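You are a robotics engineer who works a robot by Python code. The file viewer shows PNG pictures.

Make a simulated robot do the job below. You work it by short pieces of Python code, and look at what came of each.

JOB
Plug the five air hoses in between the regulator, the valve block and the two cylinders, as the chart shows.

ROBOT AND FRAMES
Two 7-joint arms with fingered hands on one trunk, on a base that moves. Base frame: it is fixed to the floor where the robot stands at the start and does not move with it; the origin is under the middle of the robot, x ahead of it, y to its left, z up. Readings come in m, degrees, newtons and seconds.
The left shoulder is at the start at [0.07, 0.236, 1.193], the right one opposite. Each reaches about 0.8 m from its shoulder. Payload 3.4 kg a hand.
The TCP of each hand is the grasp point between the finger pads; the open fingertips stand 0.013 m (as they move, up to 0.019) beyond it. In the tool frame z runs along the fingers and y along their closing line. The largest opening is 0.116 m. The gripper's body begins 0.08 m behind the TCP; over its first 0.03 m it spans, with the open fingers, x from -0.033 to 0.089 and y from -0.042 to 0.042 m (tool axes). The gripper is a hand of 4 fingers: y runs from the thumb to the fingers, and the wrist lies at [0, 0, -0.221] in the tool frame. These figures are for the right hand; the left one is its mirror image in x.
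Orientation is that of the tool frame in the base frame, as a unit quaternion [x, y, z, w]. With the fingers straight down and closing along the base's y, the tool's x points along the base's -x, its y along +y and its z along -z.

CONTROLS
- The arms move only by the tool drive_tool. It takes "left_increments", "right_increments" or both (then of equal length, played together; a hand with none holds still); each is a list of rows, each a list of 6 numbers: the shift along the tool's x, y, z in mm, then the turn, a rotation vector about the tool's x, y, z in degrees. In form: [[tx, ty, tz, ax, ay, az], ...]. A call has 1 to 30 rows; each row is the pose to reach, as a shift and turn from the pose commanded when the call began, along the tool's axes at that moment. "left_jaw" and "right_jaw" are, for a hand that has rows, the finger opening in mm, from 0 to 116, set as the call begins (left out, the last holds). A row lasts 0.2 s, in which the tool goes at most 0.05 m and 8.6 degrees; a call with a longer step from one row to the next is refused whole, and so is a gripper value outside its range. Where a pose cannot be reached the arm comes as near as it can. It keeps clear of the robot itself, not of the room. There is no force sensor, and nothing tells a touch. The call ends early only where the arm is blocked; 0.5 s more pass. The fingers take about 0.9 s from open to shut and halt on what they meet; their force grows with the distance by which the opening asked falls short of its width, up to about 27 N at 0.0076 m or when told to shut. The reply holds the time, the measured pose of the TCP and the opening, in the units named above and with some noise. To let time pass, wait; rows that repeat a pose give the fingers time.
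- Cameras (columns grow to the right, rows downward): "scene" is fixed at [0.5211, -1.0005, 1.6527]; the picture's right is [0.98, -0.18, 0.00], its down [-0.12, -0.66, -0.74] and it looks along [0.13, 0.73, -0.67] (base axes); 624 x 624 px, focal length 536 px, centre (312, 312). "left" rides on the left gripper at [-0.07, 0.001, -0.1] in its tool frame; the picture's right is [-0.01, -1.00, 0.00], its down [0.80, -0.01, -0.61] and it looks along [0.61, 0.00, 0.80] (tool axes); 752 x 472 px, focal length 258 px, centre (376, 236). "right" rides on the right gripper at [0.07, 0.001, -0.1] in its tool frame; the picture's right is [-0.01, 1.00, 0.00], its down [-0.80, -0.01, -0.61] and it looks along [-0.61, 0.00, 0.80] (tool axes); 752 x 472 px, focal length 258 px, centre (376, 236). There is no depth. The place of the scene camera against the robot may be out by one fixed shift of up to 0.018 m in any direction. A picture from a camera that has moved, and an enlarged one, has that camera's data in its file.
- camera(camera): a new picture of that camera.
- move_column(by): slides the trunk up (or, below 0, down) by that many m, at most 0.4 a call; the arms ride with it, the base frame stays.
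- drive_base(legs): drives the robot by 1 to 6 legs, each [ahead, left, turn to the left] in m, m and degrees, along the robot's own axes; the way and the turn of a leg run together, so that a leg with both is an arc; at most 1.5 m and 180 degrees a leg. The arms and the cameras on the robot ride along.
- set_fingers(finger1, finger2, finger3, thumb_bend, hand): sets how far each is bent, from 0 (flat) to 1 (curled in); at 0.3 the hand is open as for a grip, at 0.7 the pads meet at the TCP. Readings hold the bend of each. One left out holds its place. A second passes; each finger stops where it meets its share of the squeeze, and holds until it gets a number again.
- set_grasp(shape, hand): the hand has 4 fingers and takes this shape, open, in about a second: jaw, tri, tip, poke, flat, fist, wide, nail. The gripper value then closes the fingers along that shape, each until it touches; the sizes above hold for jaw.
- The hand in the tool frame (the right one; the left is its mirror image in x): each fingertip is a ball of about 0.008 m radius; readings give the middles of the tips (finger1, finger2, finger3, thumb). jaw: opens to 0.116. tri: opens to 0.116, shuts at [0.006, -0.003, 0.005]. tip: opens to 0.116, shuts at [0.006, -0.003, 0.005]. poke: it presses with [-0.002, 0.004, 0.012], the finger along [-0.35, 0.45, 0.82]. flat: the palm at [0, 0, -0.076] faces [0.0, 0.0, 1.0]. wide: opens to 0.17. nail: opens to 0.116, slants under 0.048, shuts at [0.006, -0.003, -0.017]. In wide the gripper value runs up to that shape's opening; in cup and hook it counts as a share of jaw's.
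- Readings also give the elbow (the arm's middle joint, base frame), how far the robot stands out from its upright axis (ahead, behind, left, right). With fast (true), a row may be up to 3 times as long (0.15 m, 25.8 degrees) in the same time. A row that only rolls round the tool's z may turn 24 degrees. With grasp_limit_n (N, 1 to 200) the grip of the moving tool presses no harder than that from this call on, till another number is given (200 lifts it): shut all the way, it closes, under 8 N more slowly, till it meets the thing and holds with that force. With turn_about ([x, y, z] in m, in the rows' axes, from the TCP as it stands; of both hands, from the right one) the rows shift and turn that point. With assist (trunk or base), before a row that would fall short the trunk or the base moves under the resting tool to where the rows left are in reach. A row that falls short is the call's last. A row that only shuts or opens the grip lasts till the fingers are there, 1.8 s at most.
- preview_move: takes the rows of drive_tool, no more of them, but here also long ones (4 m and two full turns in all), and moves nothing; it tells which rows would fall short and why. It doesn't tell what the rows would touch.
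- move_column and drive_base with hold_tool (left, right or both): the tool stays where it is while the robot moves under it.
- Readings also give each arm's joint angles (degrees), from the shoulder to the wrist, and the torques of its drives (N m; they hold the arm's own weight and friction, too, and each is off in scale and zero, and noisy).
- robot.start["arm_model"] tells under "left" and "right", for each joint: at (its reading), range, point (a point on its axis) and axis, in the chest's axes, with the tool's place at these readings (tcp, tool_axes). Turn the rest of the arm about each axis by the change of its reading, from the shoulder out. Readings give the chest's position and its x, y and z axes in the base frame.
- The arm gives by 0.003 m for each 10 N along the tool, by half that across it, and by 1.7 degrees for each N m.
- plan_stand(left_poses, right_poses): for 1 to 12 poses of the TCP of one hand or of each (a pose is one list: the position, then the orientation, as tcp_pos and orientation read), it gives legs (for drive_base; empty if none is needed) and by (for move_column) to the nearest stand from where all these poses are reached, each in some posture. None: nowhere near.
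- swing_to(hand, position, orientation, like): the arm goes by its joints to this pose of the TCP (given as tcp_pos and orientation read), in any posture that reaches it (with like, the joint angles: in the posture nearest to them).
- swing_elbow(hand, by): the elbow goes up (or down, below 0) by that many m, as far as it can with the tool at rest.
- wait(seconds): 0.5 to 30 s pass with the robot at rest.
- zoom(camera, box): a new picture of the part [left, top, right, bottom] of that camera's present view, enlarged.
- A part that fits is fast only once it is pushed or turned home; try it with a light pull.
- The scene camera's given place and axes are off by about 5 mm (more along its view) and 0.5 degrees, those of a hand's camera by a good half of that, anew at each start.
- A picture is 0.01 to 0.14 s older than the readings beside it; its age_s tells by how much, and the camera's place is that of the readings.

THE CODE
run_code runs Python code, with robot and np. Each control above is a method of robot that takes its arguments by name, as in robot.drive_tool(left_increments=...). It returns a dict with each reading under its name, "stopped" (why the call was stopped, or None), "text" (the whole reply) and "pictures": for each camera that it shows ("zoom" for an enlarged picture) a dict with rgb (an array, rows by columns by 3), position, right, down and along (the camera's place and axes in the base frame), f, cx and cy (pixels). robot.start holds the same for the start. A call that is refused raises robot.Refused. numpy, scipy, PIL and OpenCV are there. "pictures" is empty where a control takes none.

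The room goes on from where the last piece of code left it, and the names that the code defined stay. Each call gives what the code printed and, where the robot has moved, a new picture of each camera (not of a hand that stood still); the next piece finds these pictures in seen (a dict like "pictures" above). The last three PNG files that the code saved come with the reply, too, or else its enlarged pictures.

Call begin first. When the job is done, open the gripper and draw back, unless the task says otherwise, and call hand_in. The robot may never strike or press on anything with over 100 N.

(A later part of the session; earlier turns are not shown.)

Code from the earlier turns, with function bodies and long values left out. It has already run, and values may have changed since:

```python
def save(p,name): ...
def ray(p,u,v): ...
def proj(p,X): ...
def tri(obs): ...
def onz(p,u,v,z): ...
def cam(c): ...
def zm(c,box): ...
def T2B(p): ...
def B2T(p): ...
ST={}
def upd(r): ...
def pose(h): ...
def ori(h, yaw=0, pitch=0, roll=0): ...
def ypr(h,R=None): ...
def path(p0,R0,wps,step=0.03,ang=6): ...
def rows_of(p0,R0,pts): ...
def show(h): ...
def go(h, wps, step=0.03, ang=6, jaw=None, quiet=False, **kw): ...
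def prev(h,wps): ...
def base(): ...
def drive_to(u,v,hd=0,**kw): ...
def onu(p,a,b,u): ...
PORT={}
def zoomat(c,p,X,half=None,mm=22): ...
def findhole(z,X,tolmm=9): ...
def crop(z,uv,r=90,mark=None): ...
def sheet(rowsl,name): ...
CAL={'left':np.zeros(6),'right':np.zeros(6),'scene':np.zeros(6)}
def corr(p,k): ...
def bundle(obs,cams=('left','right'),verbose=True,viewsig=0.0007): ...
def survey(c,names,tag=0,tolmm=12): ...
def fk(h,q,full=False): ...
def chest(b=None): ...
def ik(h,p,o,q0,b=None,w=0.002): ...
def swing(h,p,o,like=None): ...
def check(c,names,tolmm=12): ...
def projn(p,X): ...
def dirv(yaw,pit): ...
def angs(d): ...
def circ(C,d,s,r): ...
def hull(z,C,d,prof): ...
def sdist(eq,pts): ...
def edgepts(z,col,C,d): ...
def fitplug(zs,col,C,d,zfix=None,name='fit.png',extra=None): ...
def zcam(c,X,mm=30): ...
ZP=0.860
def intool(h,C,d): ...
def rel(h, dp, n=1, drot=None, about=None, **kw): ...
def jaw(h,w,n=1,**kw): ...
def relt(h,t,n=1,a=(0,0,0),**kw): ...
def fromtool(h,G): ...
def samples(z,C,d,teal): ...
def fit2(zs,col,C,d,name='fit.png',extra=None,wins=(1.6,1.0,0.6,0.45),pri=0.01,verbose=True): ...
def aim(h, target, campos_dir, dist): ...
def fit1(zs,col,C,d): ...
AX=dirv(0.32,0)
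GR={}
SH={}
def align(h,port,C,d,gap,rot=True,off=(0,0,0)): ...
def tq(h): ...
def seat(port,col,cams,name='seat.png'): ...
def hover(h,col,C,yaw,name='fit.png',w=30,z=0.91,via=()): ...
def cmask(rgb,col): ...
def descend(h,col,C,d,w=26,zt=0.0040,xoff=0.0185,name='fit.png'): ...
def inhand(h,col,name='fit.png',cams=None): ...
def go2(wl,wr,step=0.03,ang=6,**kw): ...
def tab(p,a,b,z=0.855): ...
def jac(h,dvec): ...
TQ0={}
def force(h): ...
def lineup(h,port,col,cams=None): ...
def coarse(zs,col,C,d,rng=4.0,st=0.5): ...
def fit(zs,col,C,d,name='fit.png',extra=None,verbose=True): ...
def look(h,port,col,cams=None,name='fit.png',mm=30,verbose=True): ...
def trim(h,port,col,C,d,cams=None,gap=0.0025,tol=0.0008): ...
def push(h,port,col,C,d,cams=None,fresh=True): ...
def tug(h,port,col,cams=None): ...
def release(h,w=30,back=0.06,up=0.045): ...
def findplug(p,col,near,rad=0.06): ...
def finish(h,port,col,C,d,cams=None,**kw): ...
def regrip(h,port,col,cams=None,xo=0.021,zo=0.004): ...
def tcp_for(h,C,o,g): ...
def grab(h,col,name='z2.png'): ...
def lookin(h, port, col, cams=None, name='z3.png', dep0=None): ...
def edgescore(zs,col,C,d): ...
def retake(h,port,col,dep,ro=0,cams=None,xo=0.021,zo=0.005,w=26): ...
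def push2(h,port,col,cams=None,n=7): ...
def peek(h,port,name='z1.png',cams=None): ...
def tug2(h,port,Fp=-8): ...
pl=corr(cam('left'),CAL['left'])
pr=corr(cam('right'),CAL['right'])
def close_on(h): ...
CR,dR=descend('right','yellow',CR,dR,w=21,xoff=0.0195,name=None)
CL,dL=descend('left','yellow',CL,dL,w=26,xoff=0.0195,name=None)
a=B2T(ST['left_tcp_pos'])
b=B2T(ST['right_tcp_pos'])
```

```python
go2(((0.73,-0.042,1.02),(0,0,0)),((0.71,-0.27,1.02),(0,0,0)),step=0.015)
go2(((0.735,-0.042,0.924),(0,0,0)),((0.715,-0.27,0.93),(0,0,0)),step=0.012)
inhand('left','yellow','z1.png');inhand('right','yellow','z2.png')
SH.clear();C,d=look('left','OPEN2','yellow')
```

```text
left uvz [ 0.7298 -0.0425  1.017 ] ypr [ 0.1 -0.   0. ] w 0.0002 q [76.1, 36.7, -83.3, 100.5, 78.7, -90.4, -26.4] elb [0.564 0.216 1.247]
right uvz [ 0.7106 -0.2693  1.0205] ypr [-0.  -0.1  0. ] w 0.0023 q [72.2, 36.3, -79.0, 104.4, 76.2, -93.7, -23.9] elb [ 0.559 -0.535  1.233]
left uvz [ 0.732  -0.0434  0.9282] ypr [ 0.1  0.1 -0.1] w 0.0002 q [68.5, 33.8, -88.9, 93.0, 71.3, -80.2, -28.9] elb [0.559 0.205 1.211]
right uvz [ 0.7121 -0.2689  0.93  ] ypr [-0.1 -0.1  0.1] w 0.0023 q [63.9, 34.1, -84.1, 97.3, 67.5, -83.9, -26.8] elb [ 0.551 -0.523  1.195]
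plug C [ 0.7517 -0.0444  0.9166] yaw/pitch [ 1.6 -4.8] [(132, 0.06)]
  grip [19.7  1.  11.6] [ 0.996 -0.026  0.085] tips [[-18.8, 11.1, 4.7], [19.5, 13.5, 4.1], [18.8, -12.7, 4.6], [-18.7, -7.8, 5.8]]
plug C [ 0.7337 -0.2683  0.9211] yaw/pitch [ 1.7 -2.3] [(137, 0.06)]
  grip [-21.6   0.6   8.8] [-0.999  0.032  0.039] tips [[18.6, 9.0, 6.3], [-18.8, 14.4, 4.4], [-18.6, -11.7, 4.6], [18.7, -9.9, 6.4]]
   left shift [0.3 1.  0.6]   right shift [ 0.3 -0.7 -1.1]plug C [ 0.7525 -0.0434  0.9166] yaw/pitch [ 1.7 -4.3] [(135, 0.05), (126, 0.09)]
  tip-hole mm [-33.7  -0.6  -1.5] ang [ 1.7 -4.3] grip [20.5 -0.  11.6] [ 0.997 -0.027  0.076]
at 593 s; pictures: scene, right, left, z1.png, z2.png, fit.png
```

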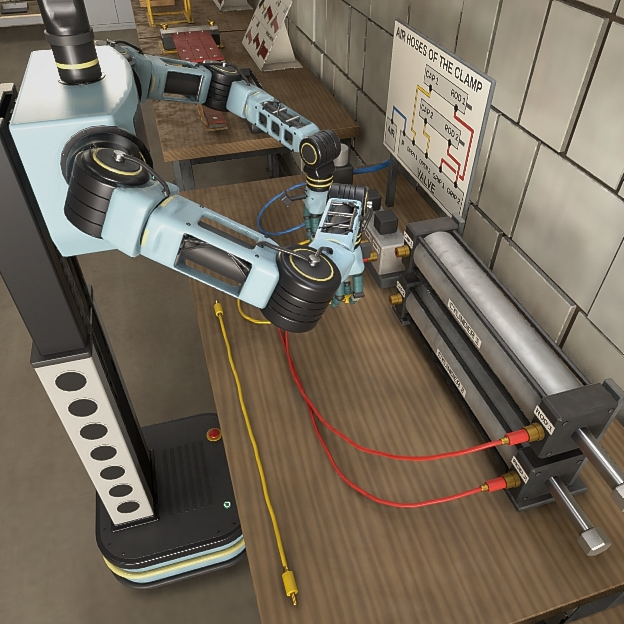

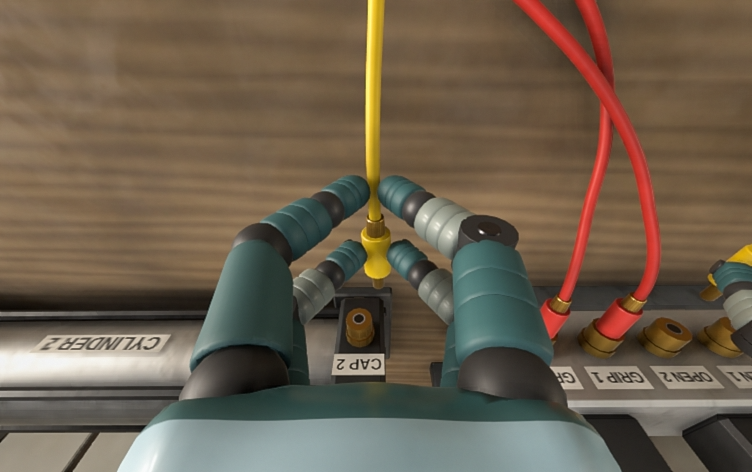

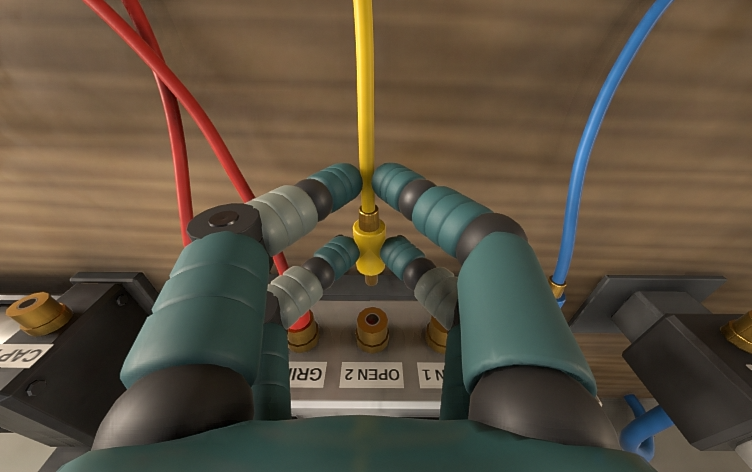

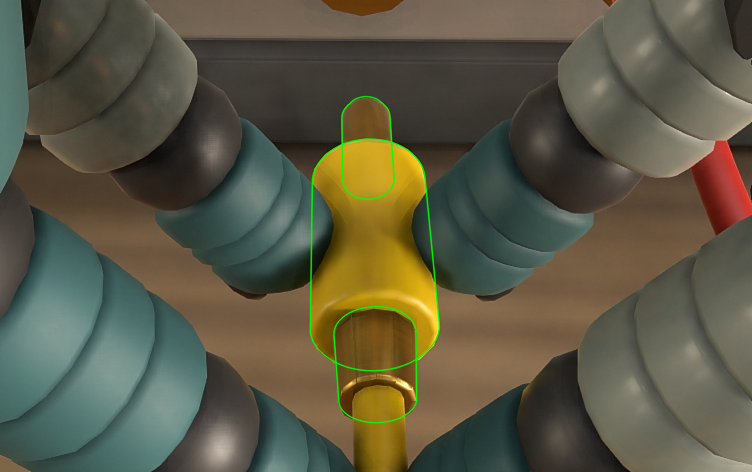

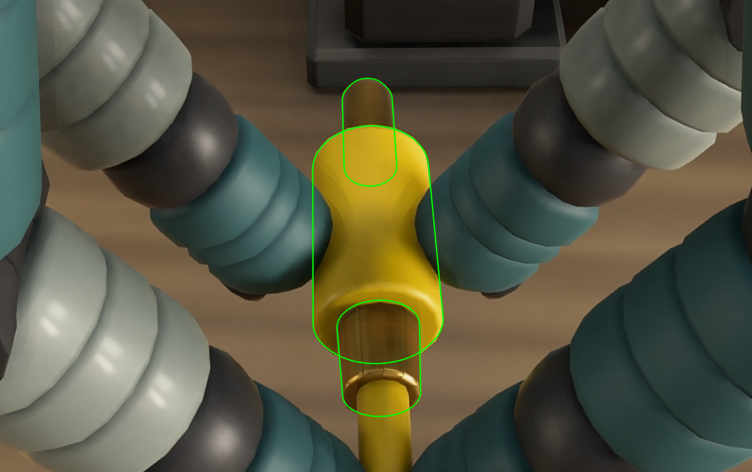

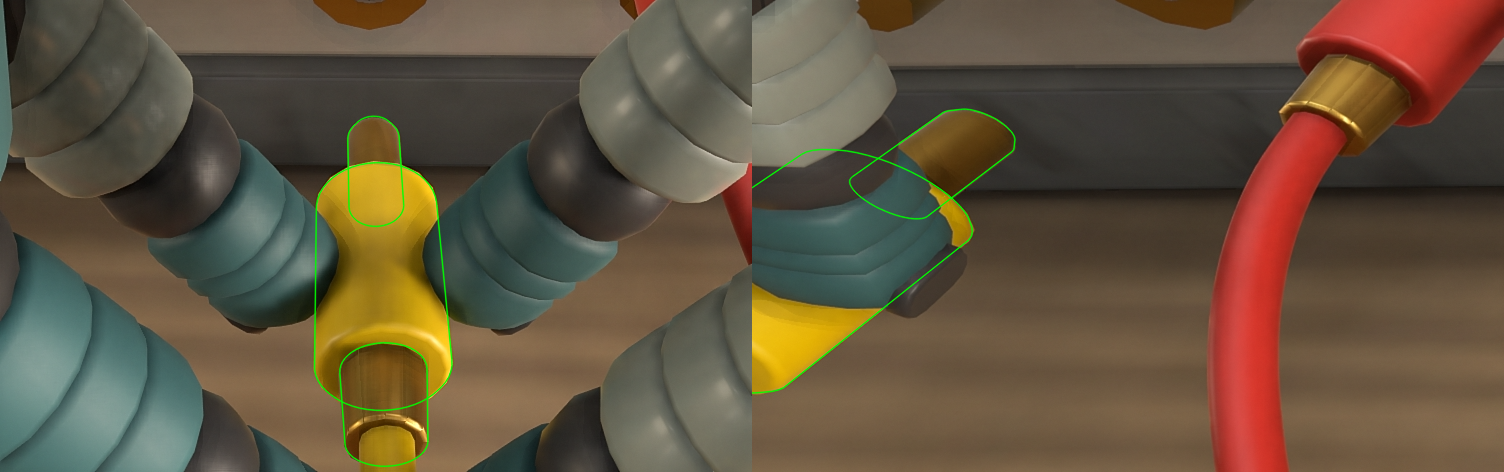

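```python
def push3(h,port,col,C,d,cams=None,Fmax=21):
    TQ0[h]=np.array(ST[h+'_joint torques'])
    dep=(C+d*0.03-PORT[port])@AX;u0=B2T(ST[h+'_tcp_pos'])@AX-dep
    rel(h,AX*(0.003-dep),2);print('F %.1f'%force(h),end='')
    C,d=look(h,port,col,cams,name='z2.png',verbose=False)
    if (C+d*0.03-PORT[port])@AX<0.0008 or force(h)>6: print('NOT IN');return False
    for s in (0.005,0.005,0.003,0.003,0.003,0.003,0.002):
        rel(h,AX*s,2 if s>0.004 else 1);F=force(h);adv=B2T(ST[h+'_tcp_pos'])@AX-u0
        print('step %.0f F %.1f hand advance %.1f'%(s*1000,F,adv*1000))
        if F>Fmax+4 or adv>0.0205 or (adv>0.0165 and F>15): break
    peek(h,port,'z3.png',cams);return True
go('right',[((0.712,-0.27,0.935),(8,0,0))],step=0.01,ang=3)
C,d=lineup('left','OPEN2','yellow')
C,d,ok=trim('left','OPEN2','yellow',C,d)
if ok: push3('left','OPEN2','yellow',C,d)
```

```text
right uvz [ 0.7152 -0.2701  0.9341] ypr [ 8.1  0.1 -0. ] w 0.0028 q [64.9, 34.3, -84.4, 97.6, 68.0, -84.0, -35.0] elb [ 0.549 -0.526  1.198]
   left shift [0.3 1.  0.6]   right shift [-0.5  0.2 -0.2]plug C [ 0.7528 -0.0431  0.9165] yaw/pitch [ 1.6 -4.6] [(134, 0.05), (187, 0.09)]
  tip-hole mm [-33.4  -0.4  -1.8] ang [ 1.6 -4.6] grip [20.5  0.  11.5] [ 0.996 -0.027  0.081]
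  tip-hole mm [-23.9  -1.4  -0.6] ang [-0.2 -0. ] grip [18.4  1.4  9.4] [ 0.997 -0.027  0.078]
   left shift [-0.7  0.6 -1. ]   right shift [-0.4  0.1 -0.2]plug C [ 0.775  -0.0399  0.9156] yaw/pitch [-0.2 -0.5] [(124, 0.08), (163, 0.08)]
  tip-hole mm [-11.2   1.9  -0.5] ang [-0.2 -0.5] grip [20.   0.9  9. ] [ 0.996 -0.027  0.084]
   left shift [-0.6  0.4 -0.8]   right shift [-0.4  0.2 -0.2]plug C [ 0.7751 -0.0431  0.9152] yaw/pitch [-0.2 -0.4] [(118, 0.04), (154, 0.07)]
  tip-hole mm [-11.1  -1.3  -0.9] ang [-0.2 -0.4] grip [20.4  0.2 10.1] [ 0.996 -0.027  0.083]
   right shift [-0.4  0.1 -0.2]plug C [ 0.784  -0.0418  0.9166] yaw/pitch [-0.4 -0.2] [(128, 0.14), (108, 0.08)]
  tip-hole mm [-2.2 -0.1  0.6] ang [-0.4 -0.2] grip [22.2  2.5  9.9] [ 0.997 -0.022  0.079]
left uvz [ 0.7612 -0.0386  0.9248] ypr [-1.6  4.4 -0.2] w 0.0002 q [68.7, 33.0, -88.8, 90.0, 68.1, -77.2, -32.2] elb [0.56 0.2  1.21]
F -0.4  tip-hole mm [1.2 0.3 1.1] ang [-0.2 -0.2] grip [20.3  2.3 11.1] [ 0.997 -0.024  0.08 ]
step 5 F 3.4 hand advance 7.9
step 5 F 5.1 hand advance 12.6
step 3 F 7.2 hand advance 13.5
step 3 F 11.9 hand advance 16.1
step 3 F 15.9 hand advance 17.3
at 601 s; pictures: scene, right, left, z1.png, z2.png, z3.png
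```

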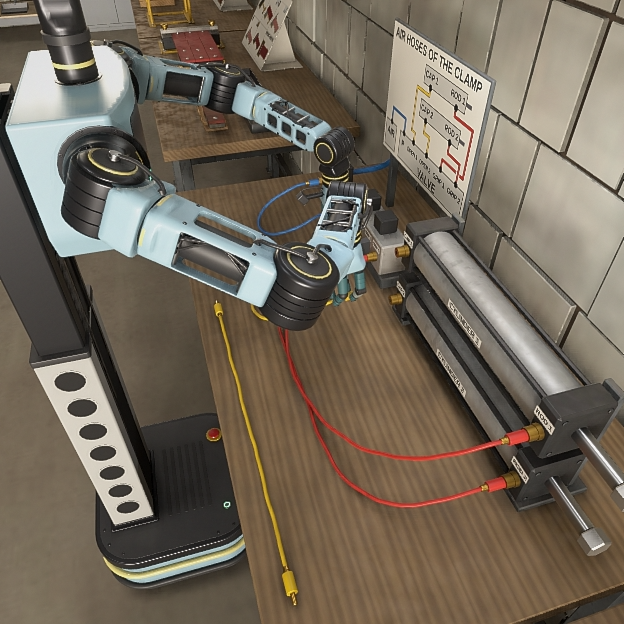

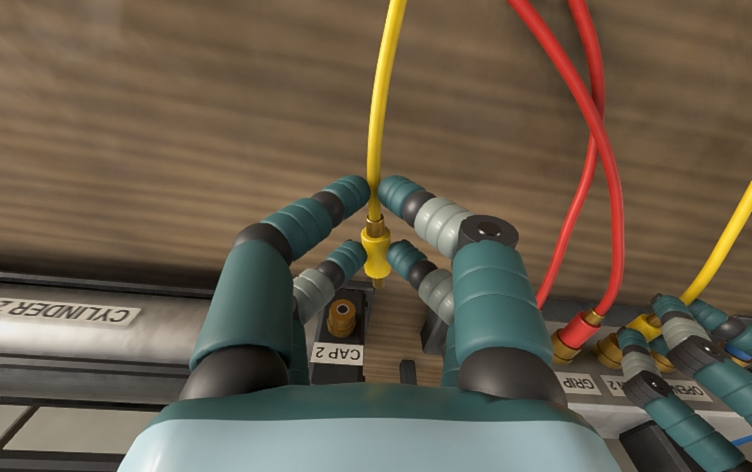

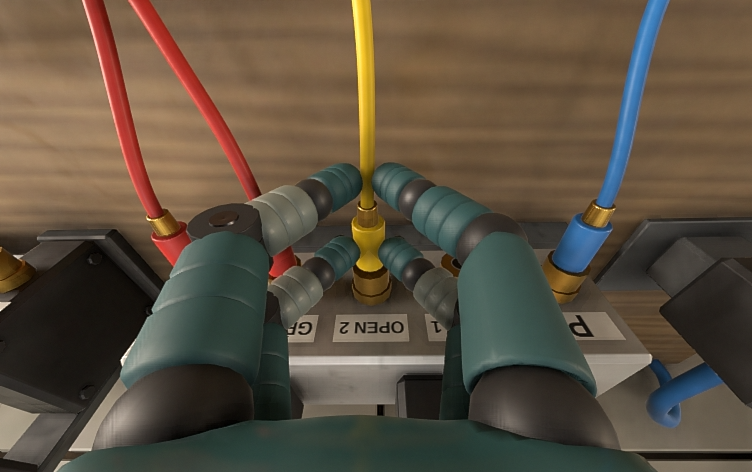

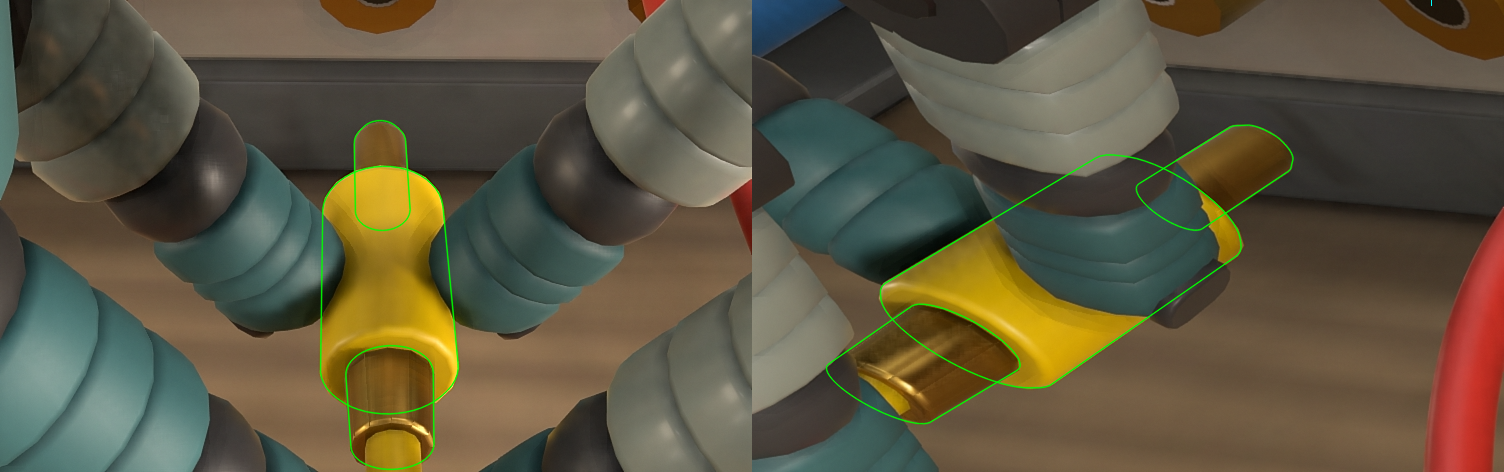

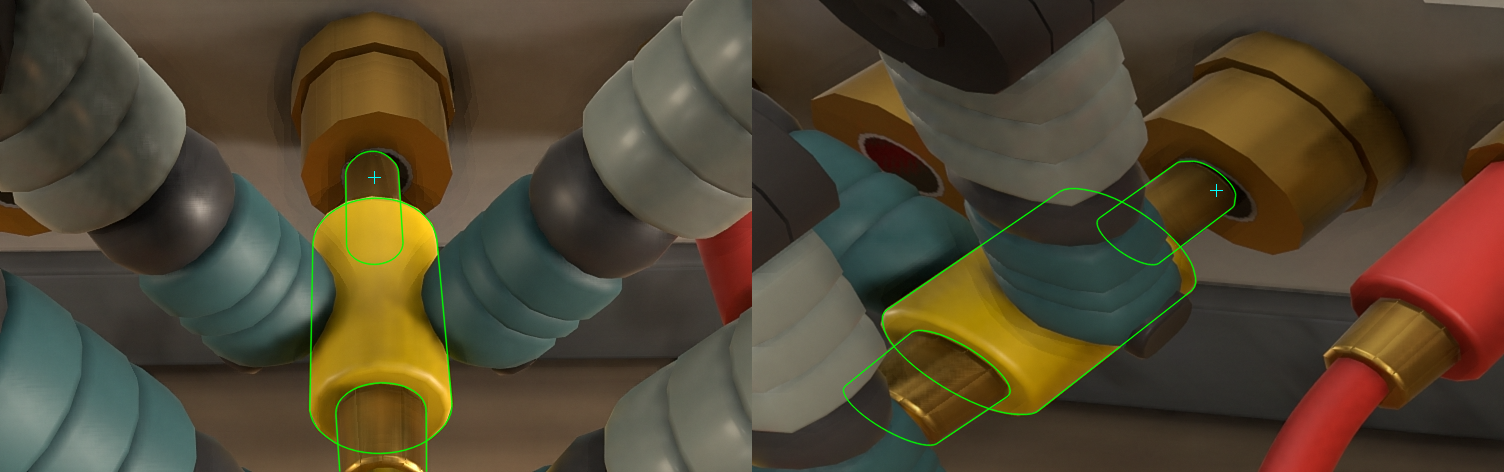

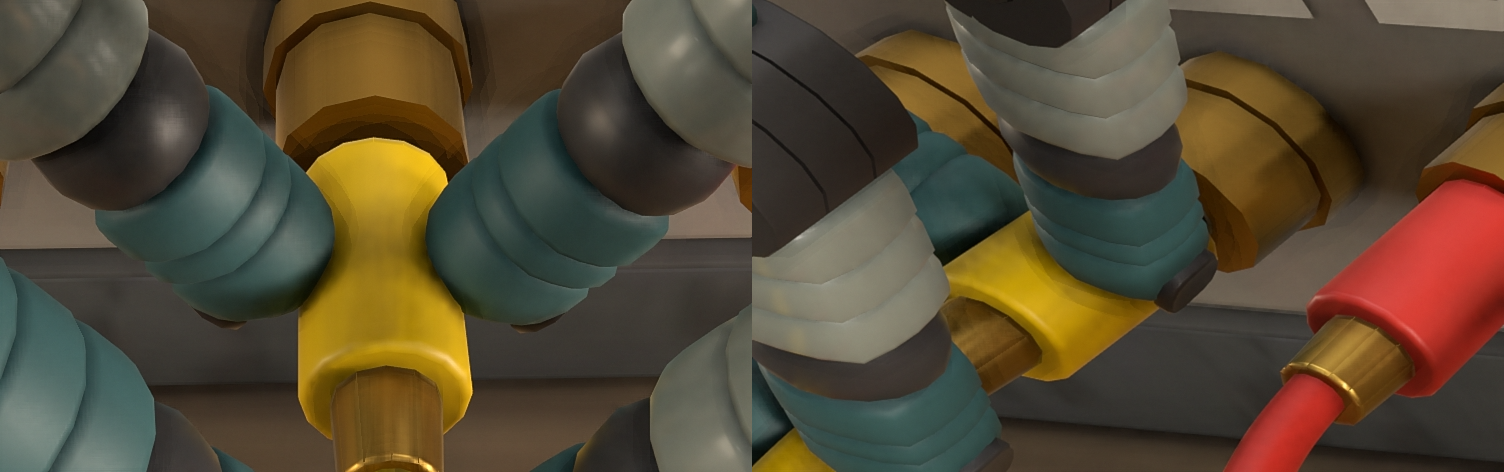

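```python
rel('left',AX*0.003,1);tq('left');print(force('left'));peek('left','OPEN2')
```

```text
tq [16.67, 1.52, 7.51, -1.25, -2.2, 2.08, 0.15] tcp [ 0.7841 -0.0401  0.9253] w 0.0005
13.662199231167076
at 602 s; pictures: scene, left, z1.png
```

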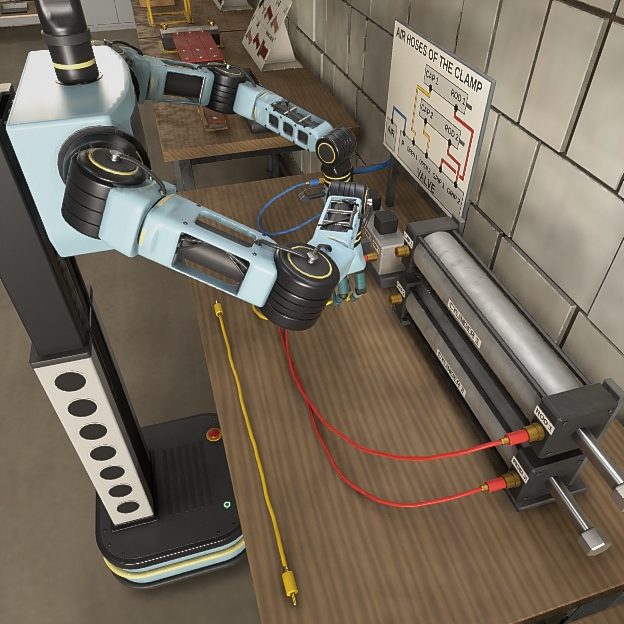

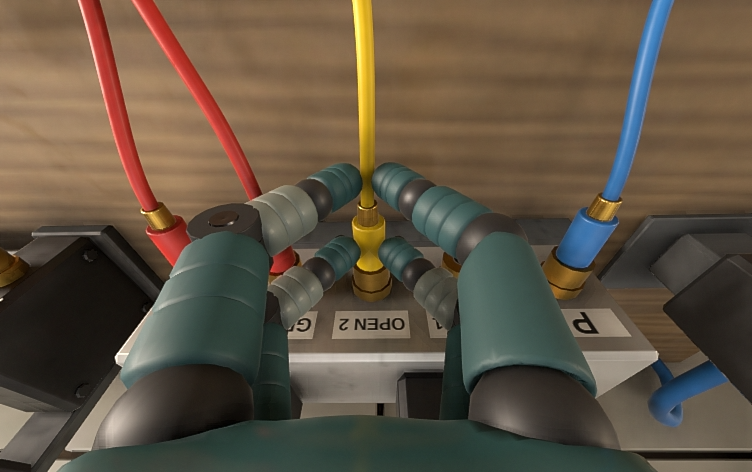

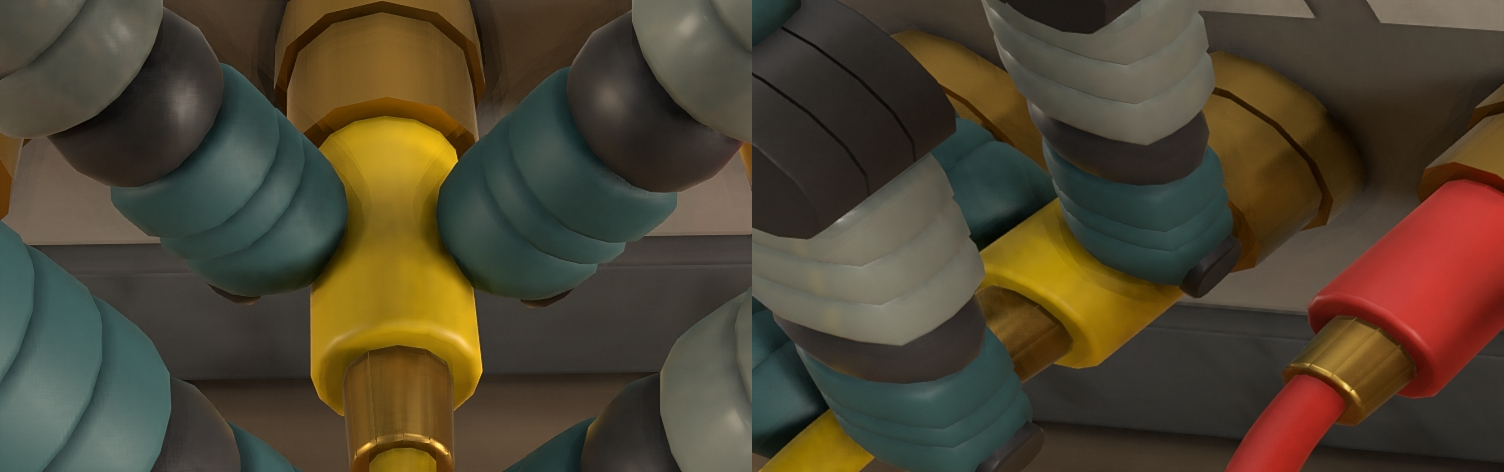

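```python
rel('left',AX*0.001,1);print(force('left'))
tug2('left','OPEN2');release('left',w=26);seat('OPEN2','yellow',['left','right'])
```

```text
14.016242163995171
pull F -9.4
F -5.1
w 0.0262 tips [[-19.2, 20.9, 4.9], [19.5, 21.5, 4.9], [18.7, -21.1, 5.1], [-18.6, -20.5, 5.0]] [0.61, 0.61, 0.61, 0.61]
left uvz [ 0.7107 -0.0404  1.0203] ypr [-1.6  4.6 -0.1] w 0.0262 q [75.3, 40.9, -83.8, 110.0, 74.0, -88.6, -22.9] elb [0.555 0.232 1.246]
plug C [ 0.8021 -0.0426  0.9168] yaw/pitch [-0.2  0. ] [(164, 0.11), (204, 0.05)]
OPEN2 tip-hole [15.9 -0.9  0.9]
at 610 s; pictures: scene, left, z2.png, seat.png
```

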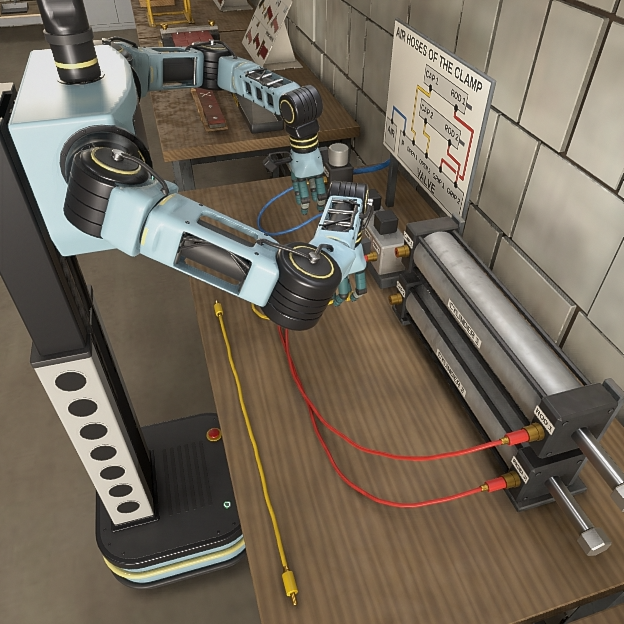

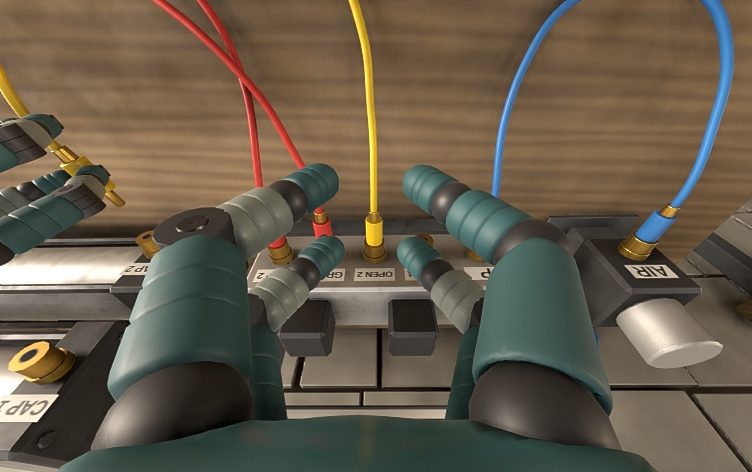

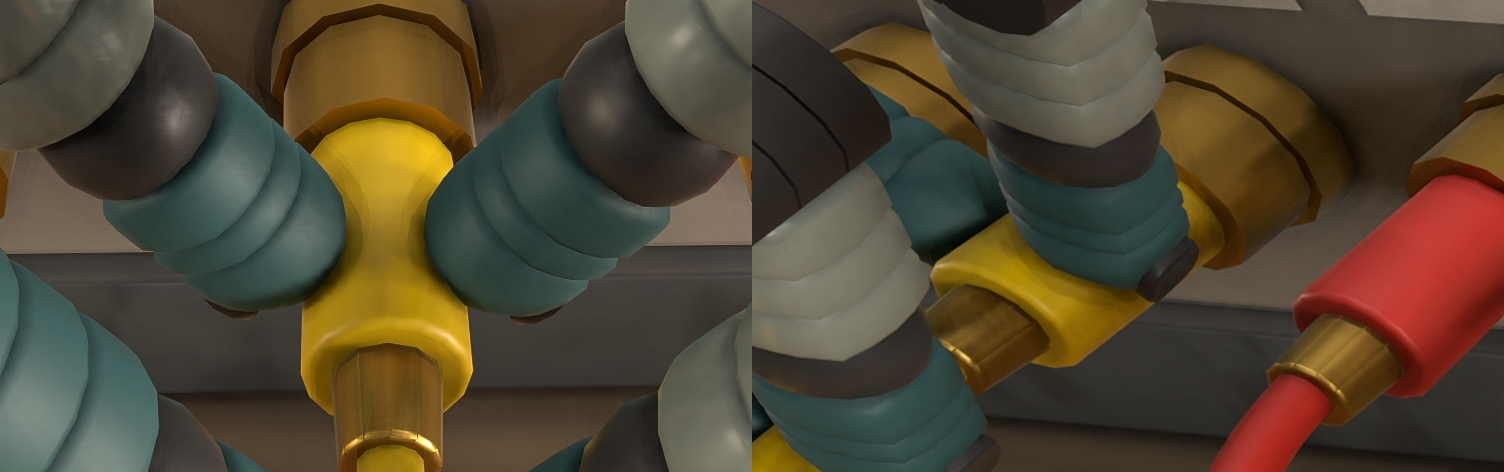

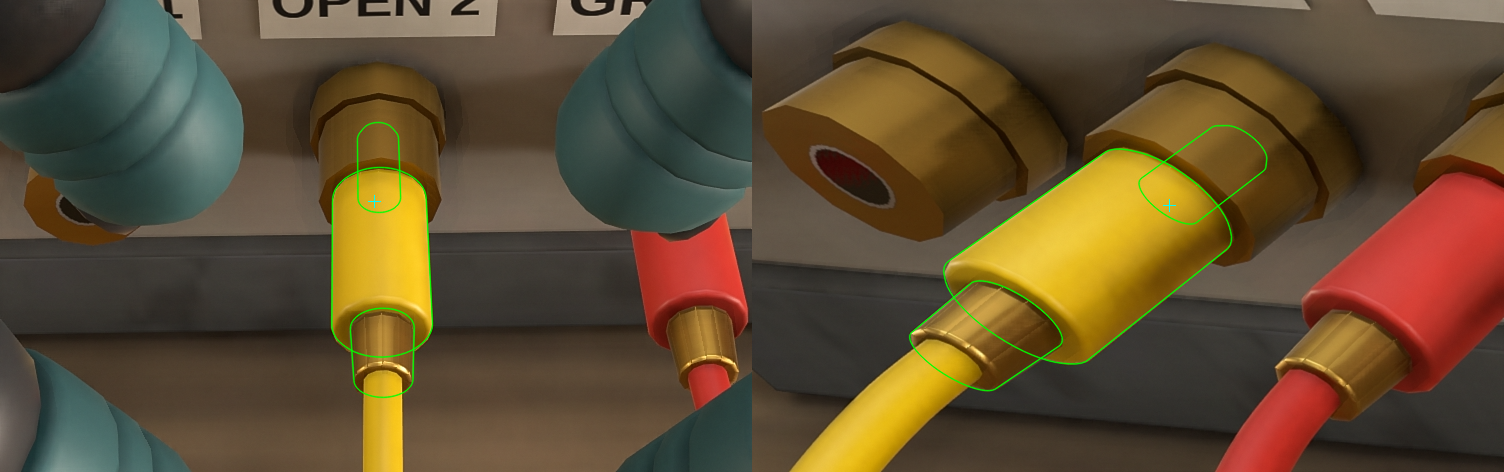

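```python
go('right',[((0.73,-0.287,0.914),(-1,3,27))],step=0.01,ang=4)
go('left',[((0.685,-0.085,0.99),(-62,24,0))],jaw=116)
inhand('right','yellow',None)
C,d=lineup('right','CAP2','yellow')
```

```text
right uvz [ 0.7291 -0.2896  0.9132] ypr [-0.6  3.  27. ] w 0.0029 q [53.2, 49.4, -76.0, 96.8, 83.5, -57.6, -50.6] elb [ 0.494 -0.586  1.181]
left uvz [ 0.686  -0.0875  0.9909] ypr [-61.8  23.9   0.1] w 0.1155 q [69.3, 50.6, -88.2, 121.1, 66.6, -61.0, -78.9] elb [0.515 0.27  1.231]
plug C [ 0.7513 -0.2837  0.9055] yaw/pitch [ 3.2 -0.3] [(127, 0.06)]
  grip [-21.6   1.3  10.6] [-0.996  0.032  0.081] tips [[18.6, 9.0, 6.3], [-18.9, 12.8, 4.7], [-18.6, -11.7, 4.6], [18.7, -9.9, 6.4]]
   right shift [-0.2  0.2 -0.3]   left shift [-0.2  0.1 -0.4]plug C [ 0.7513 -0.2833  0.9047] yaw/pitch [2.7 0.4] [(130, 0.06), (202, 0.09)]
  tip-hole mm [-36.3   2.1   0.1] ang [2.7 0.4] grip [-21.6   1.3  11.5] [-0.997  0.03   0.067]
  tip-hole mm [-26.5  -0.3  -1.9] ang [ 0.5 -0.1] grip [-21.1   1.4  11.1] [-0.997  0.035  0.065]
   right shift [-0.3  0.1 -0.4]   left shift [-0.2  0.1 -0.5]plug C [ 0.7774 -0.284   0.9051] yaw/pitch [0.4 0.1] [(116, 0.09), (168, 0.01)]
  tip-hole mm [-10.3   0.2   0.4] ang [0.4 0.1] grip [-22.2   0.7  11.3] [-0.997  0.035  0.063]
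   right shift [-0.3  0.  -0.4]   left shift [-0.3 -0.  -0.4]plug C [ 0.7772 -0.2843  0.9054] yaw/pitch [0.4 0.2] [(112, 0.09), (173, 0.01)]
  tip-hole mm [-10.5  -0.2   0.8] ang [0.4 0.2] grip [-22.1   0.7  11.2] [-0.998  0.035  0.061]
   left shift [-0.3 -0.  -0.4]plug C [ 0.7834 -0.2839  0.9038] yaw/pitch [ 0.4 -0.1] [(120, 0.08), (178, 0.1)]
  tip-hole mm [-4.3  0.3 -0.9] ang [ 0.4 -0.1] grip [-22.3   2.1  11. ] [-0.997  0.034  0.066]
right uvz [ 0.7604 -0.2895  0.9117] ypr [-3.   2.4 27. ] w 0.0029 q [54.4, 44.6, -74.8, 88.3, 85.2, -59.0, -52.5] elb [ 0.508 -0.568  1.179]
at 618 s; pictures: scene, right, left, z1.png, z2.png, z3.png
```

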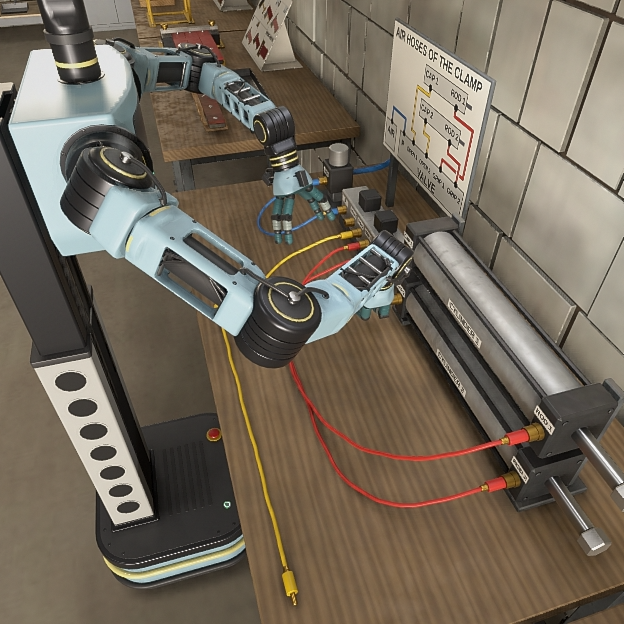

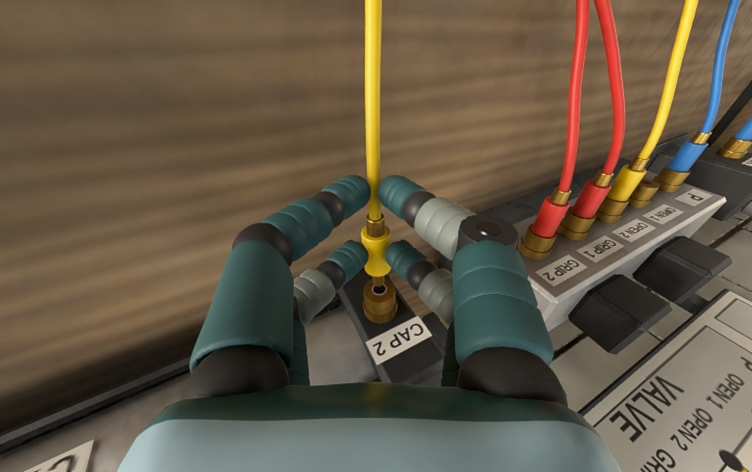

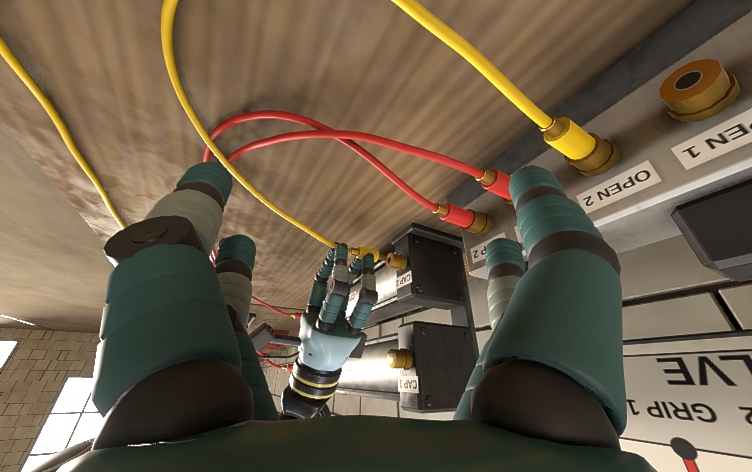

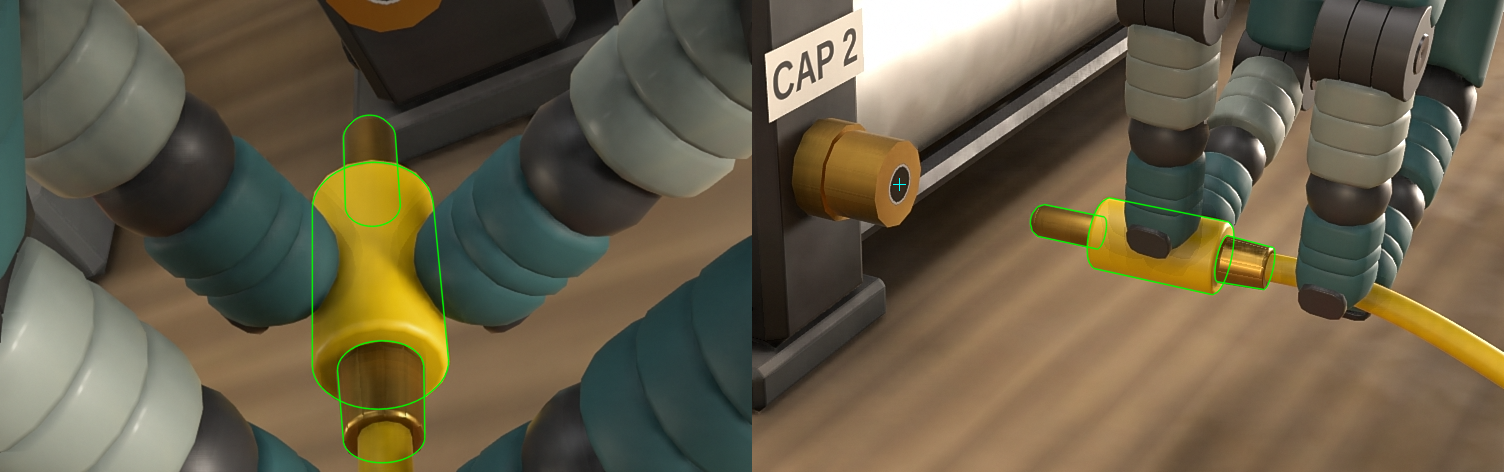

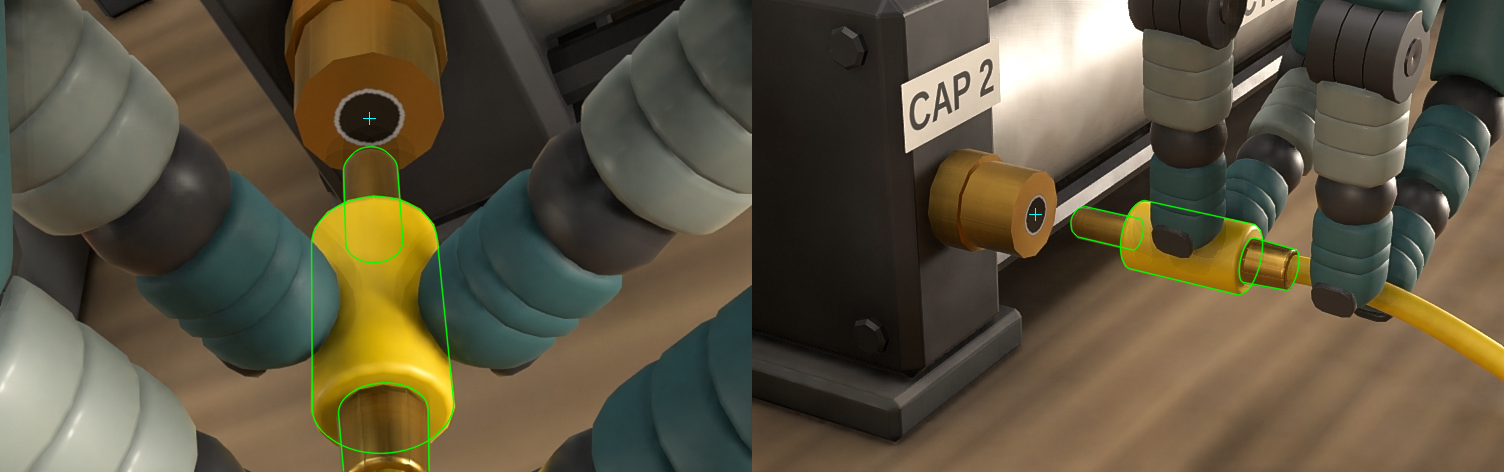

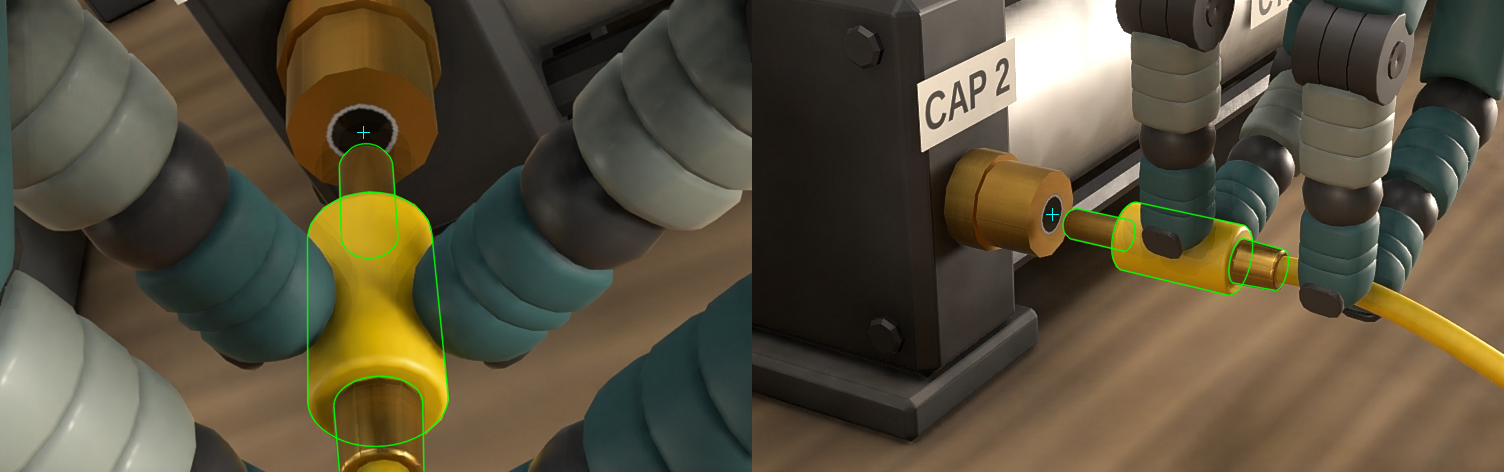

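```python
C,d,ok=trim('right','CAP2','yellow',C,d)
if ok: push3('right','CAP2','yellow',C,d)
save(zm('left',[270,220,500,420]),'z1.png')
```

```text
tip-hole mm [-3.2  0.3  0.1] ang [ 0.5 -0.2] grip [-20.8   0.3  11.5] [-0.997  0.035  0.068]
F 0.9  tip-hole mm [ 2.8 -0.4 -0.6] ang [ 0.3 -0.3] grip [-21.5   1.1  11.9] [-0.997  0.032  0.069]
step 5 F 5.6 hand advance 6.0
step 5 F 6.8 hand advance 9.6
step 3 F 11.1 hand advance 10.5
step 3 F 17.9 hand advance 12.9
step 3 F 20.5 hand advance 15.4
step 3 F 18.8 hand advance 19.1
at 623 s; pictures: scene, right, z2.png, z3.png, z1.png
```

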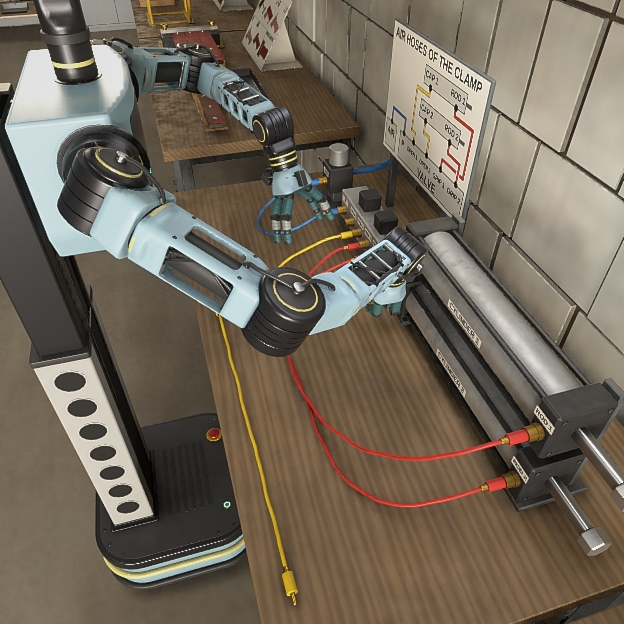

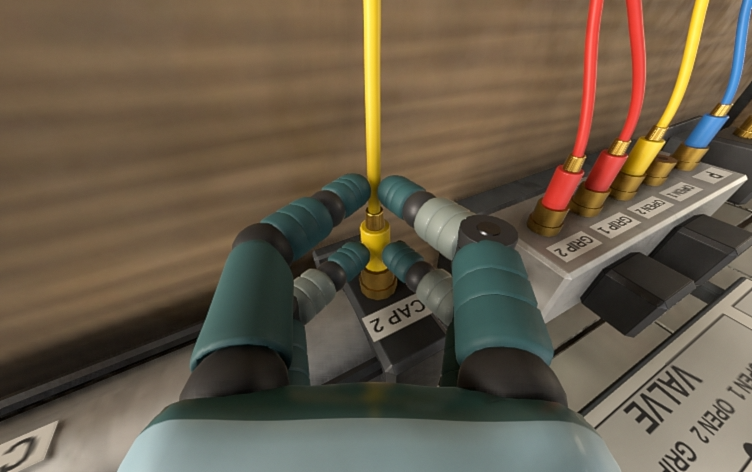

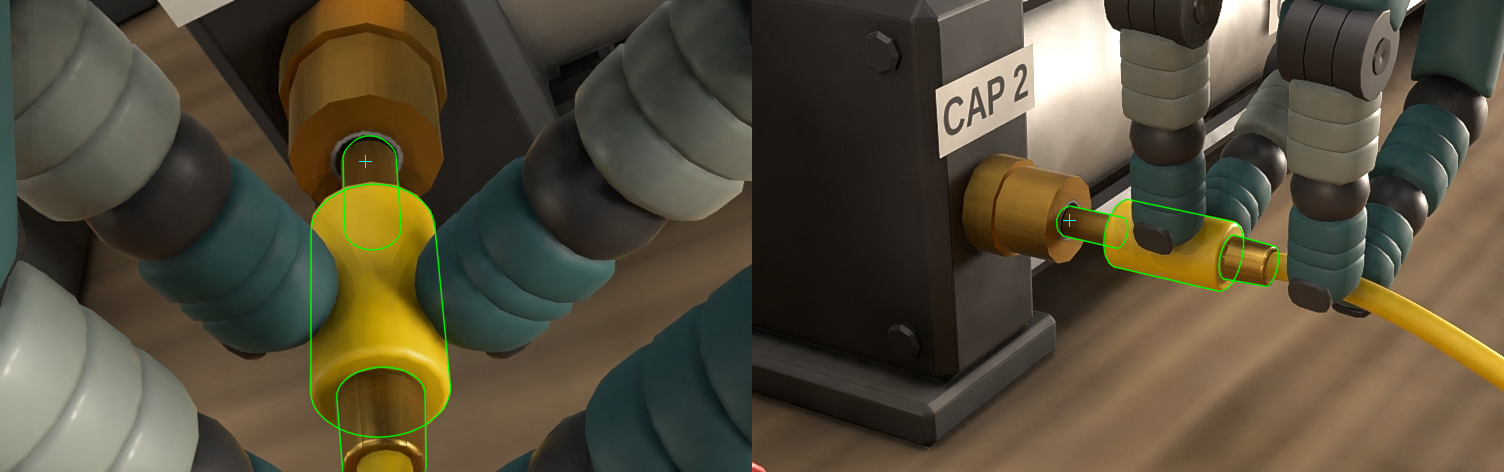

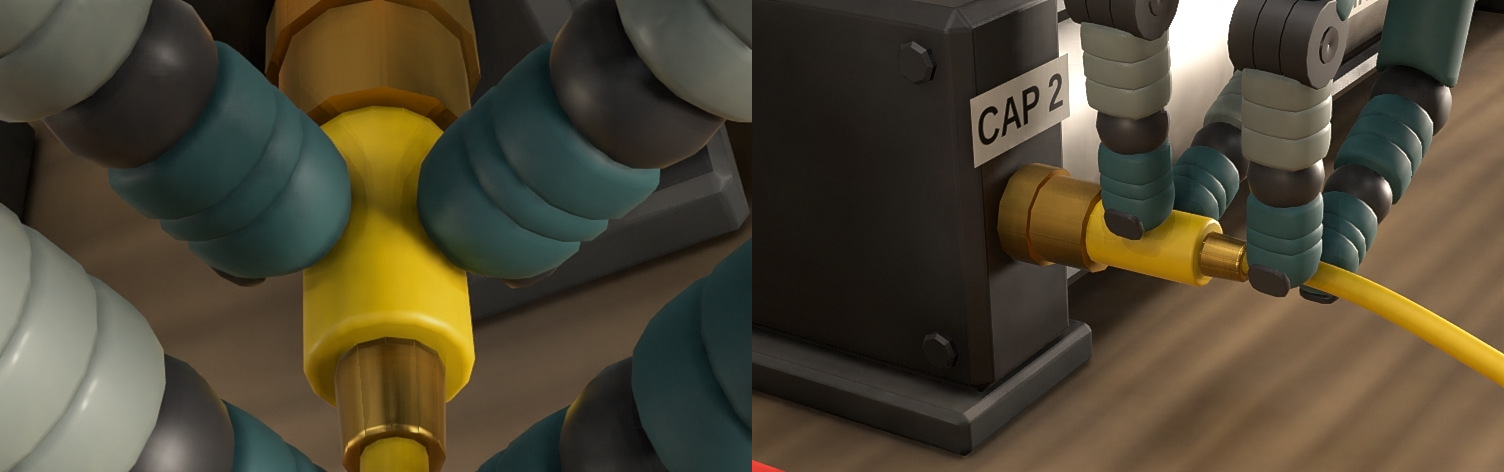

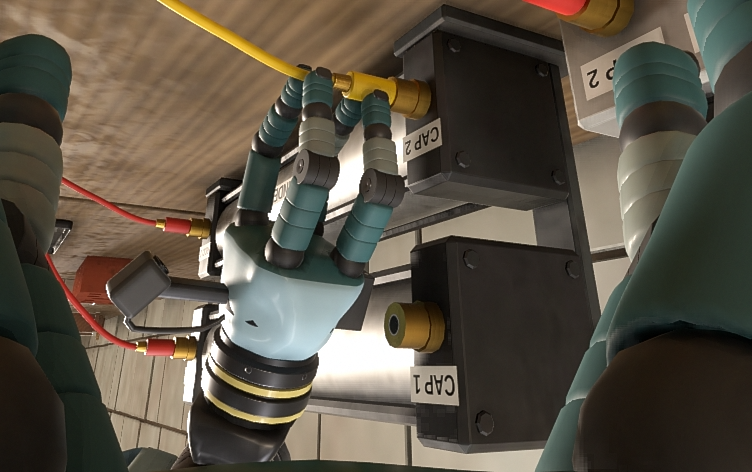

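```python
tug2('right','CAP2');jaw('right',30,n=2)
P,R=pose('right');u=B2T(-R[:,2])
rel('right',u*0.03-AX*0.015,4);rel('right',u*0.04-AX*0.06+np.array([0,0,0.02]),4);show('right')
seat('CAP2','yellow',['right','left'])
```

```text
pull F -9.8
F -4.0
w 0.0291 tips [[19.5, 22.9, 5.1], [-18.9, 23.5, 5.1], [-19.3, -22.5, 4.9], [19.5, -23.7, 4.0]] [0.6, 0.6, 0.6, 0.6]
right uvz [ 0.7011 -0.3216  0.9969] ypr [-3.5  2.6 26.9] w 0.0293 q [55.3, 62.7, -68.9, 113.2, 87.8, -64.5, -43.5] elb [ 0.46  -0.626  1.222]
plug C [ 0.8036 -0.2846  0.9053] yaw/pitch [0.2 0.7] [(162, 0.13), (174, 0.11)]
CAP2 tip-hole [16.  -0.5  0.9]
at 631 s; pictures: scene, right, z2.png, seat.png
```

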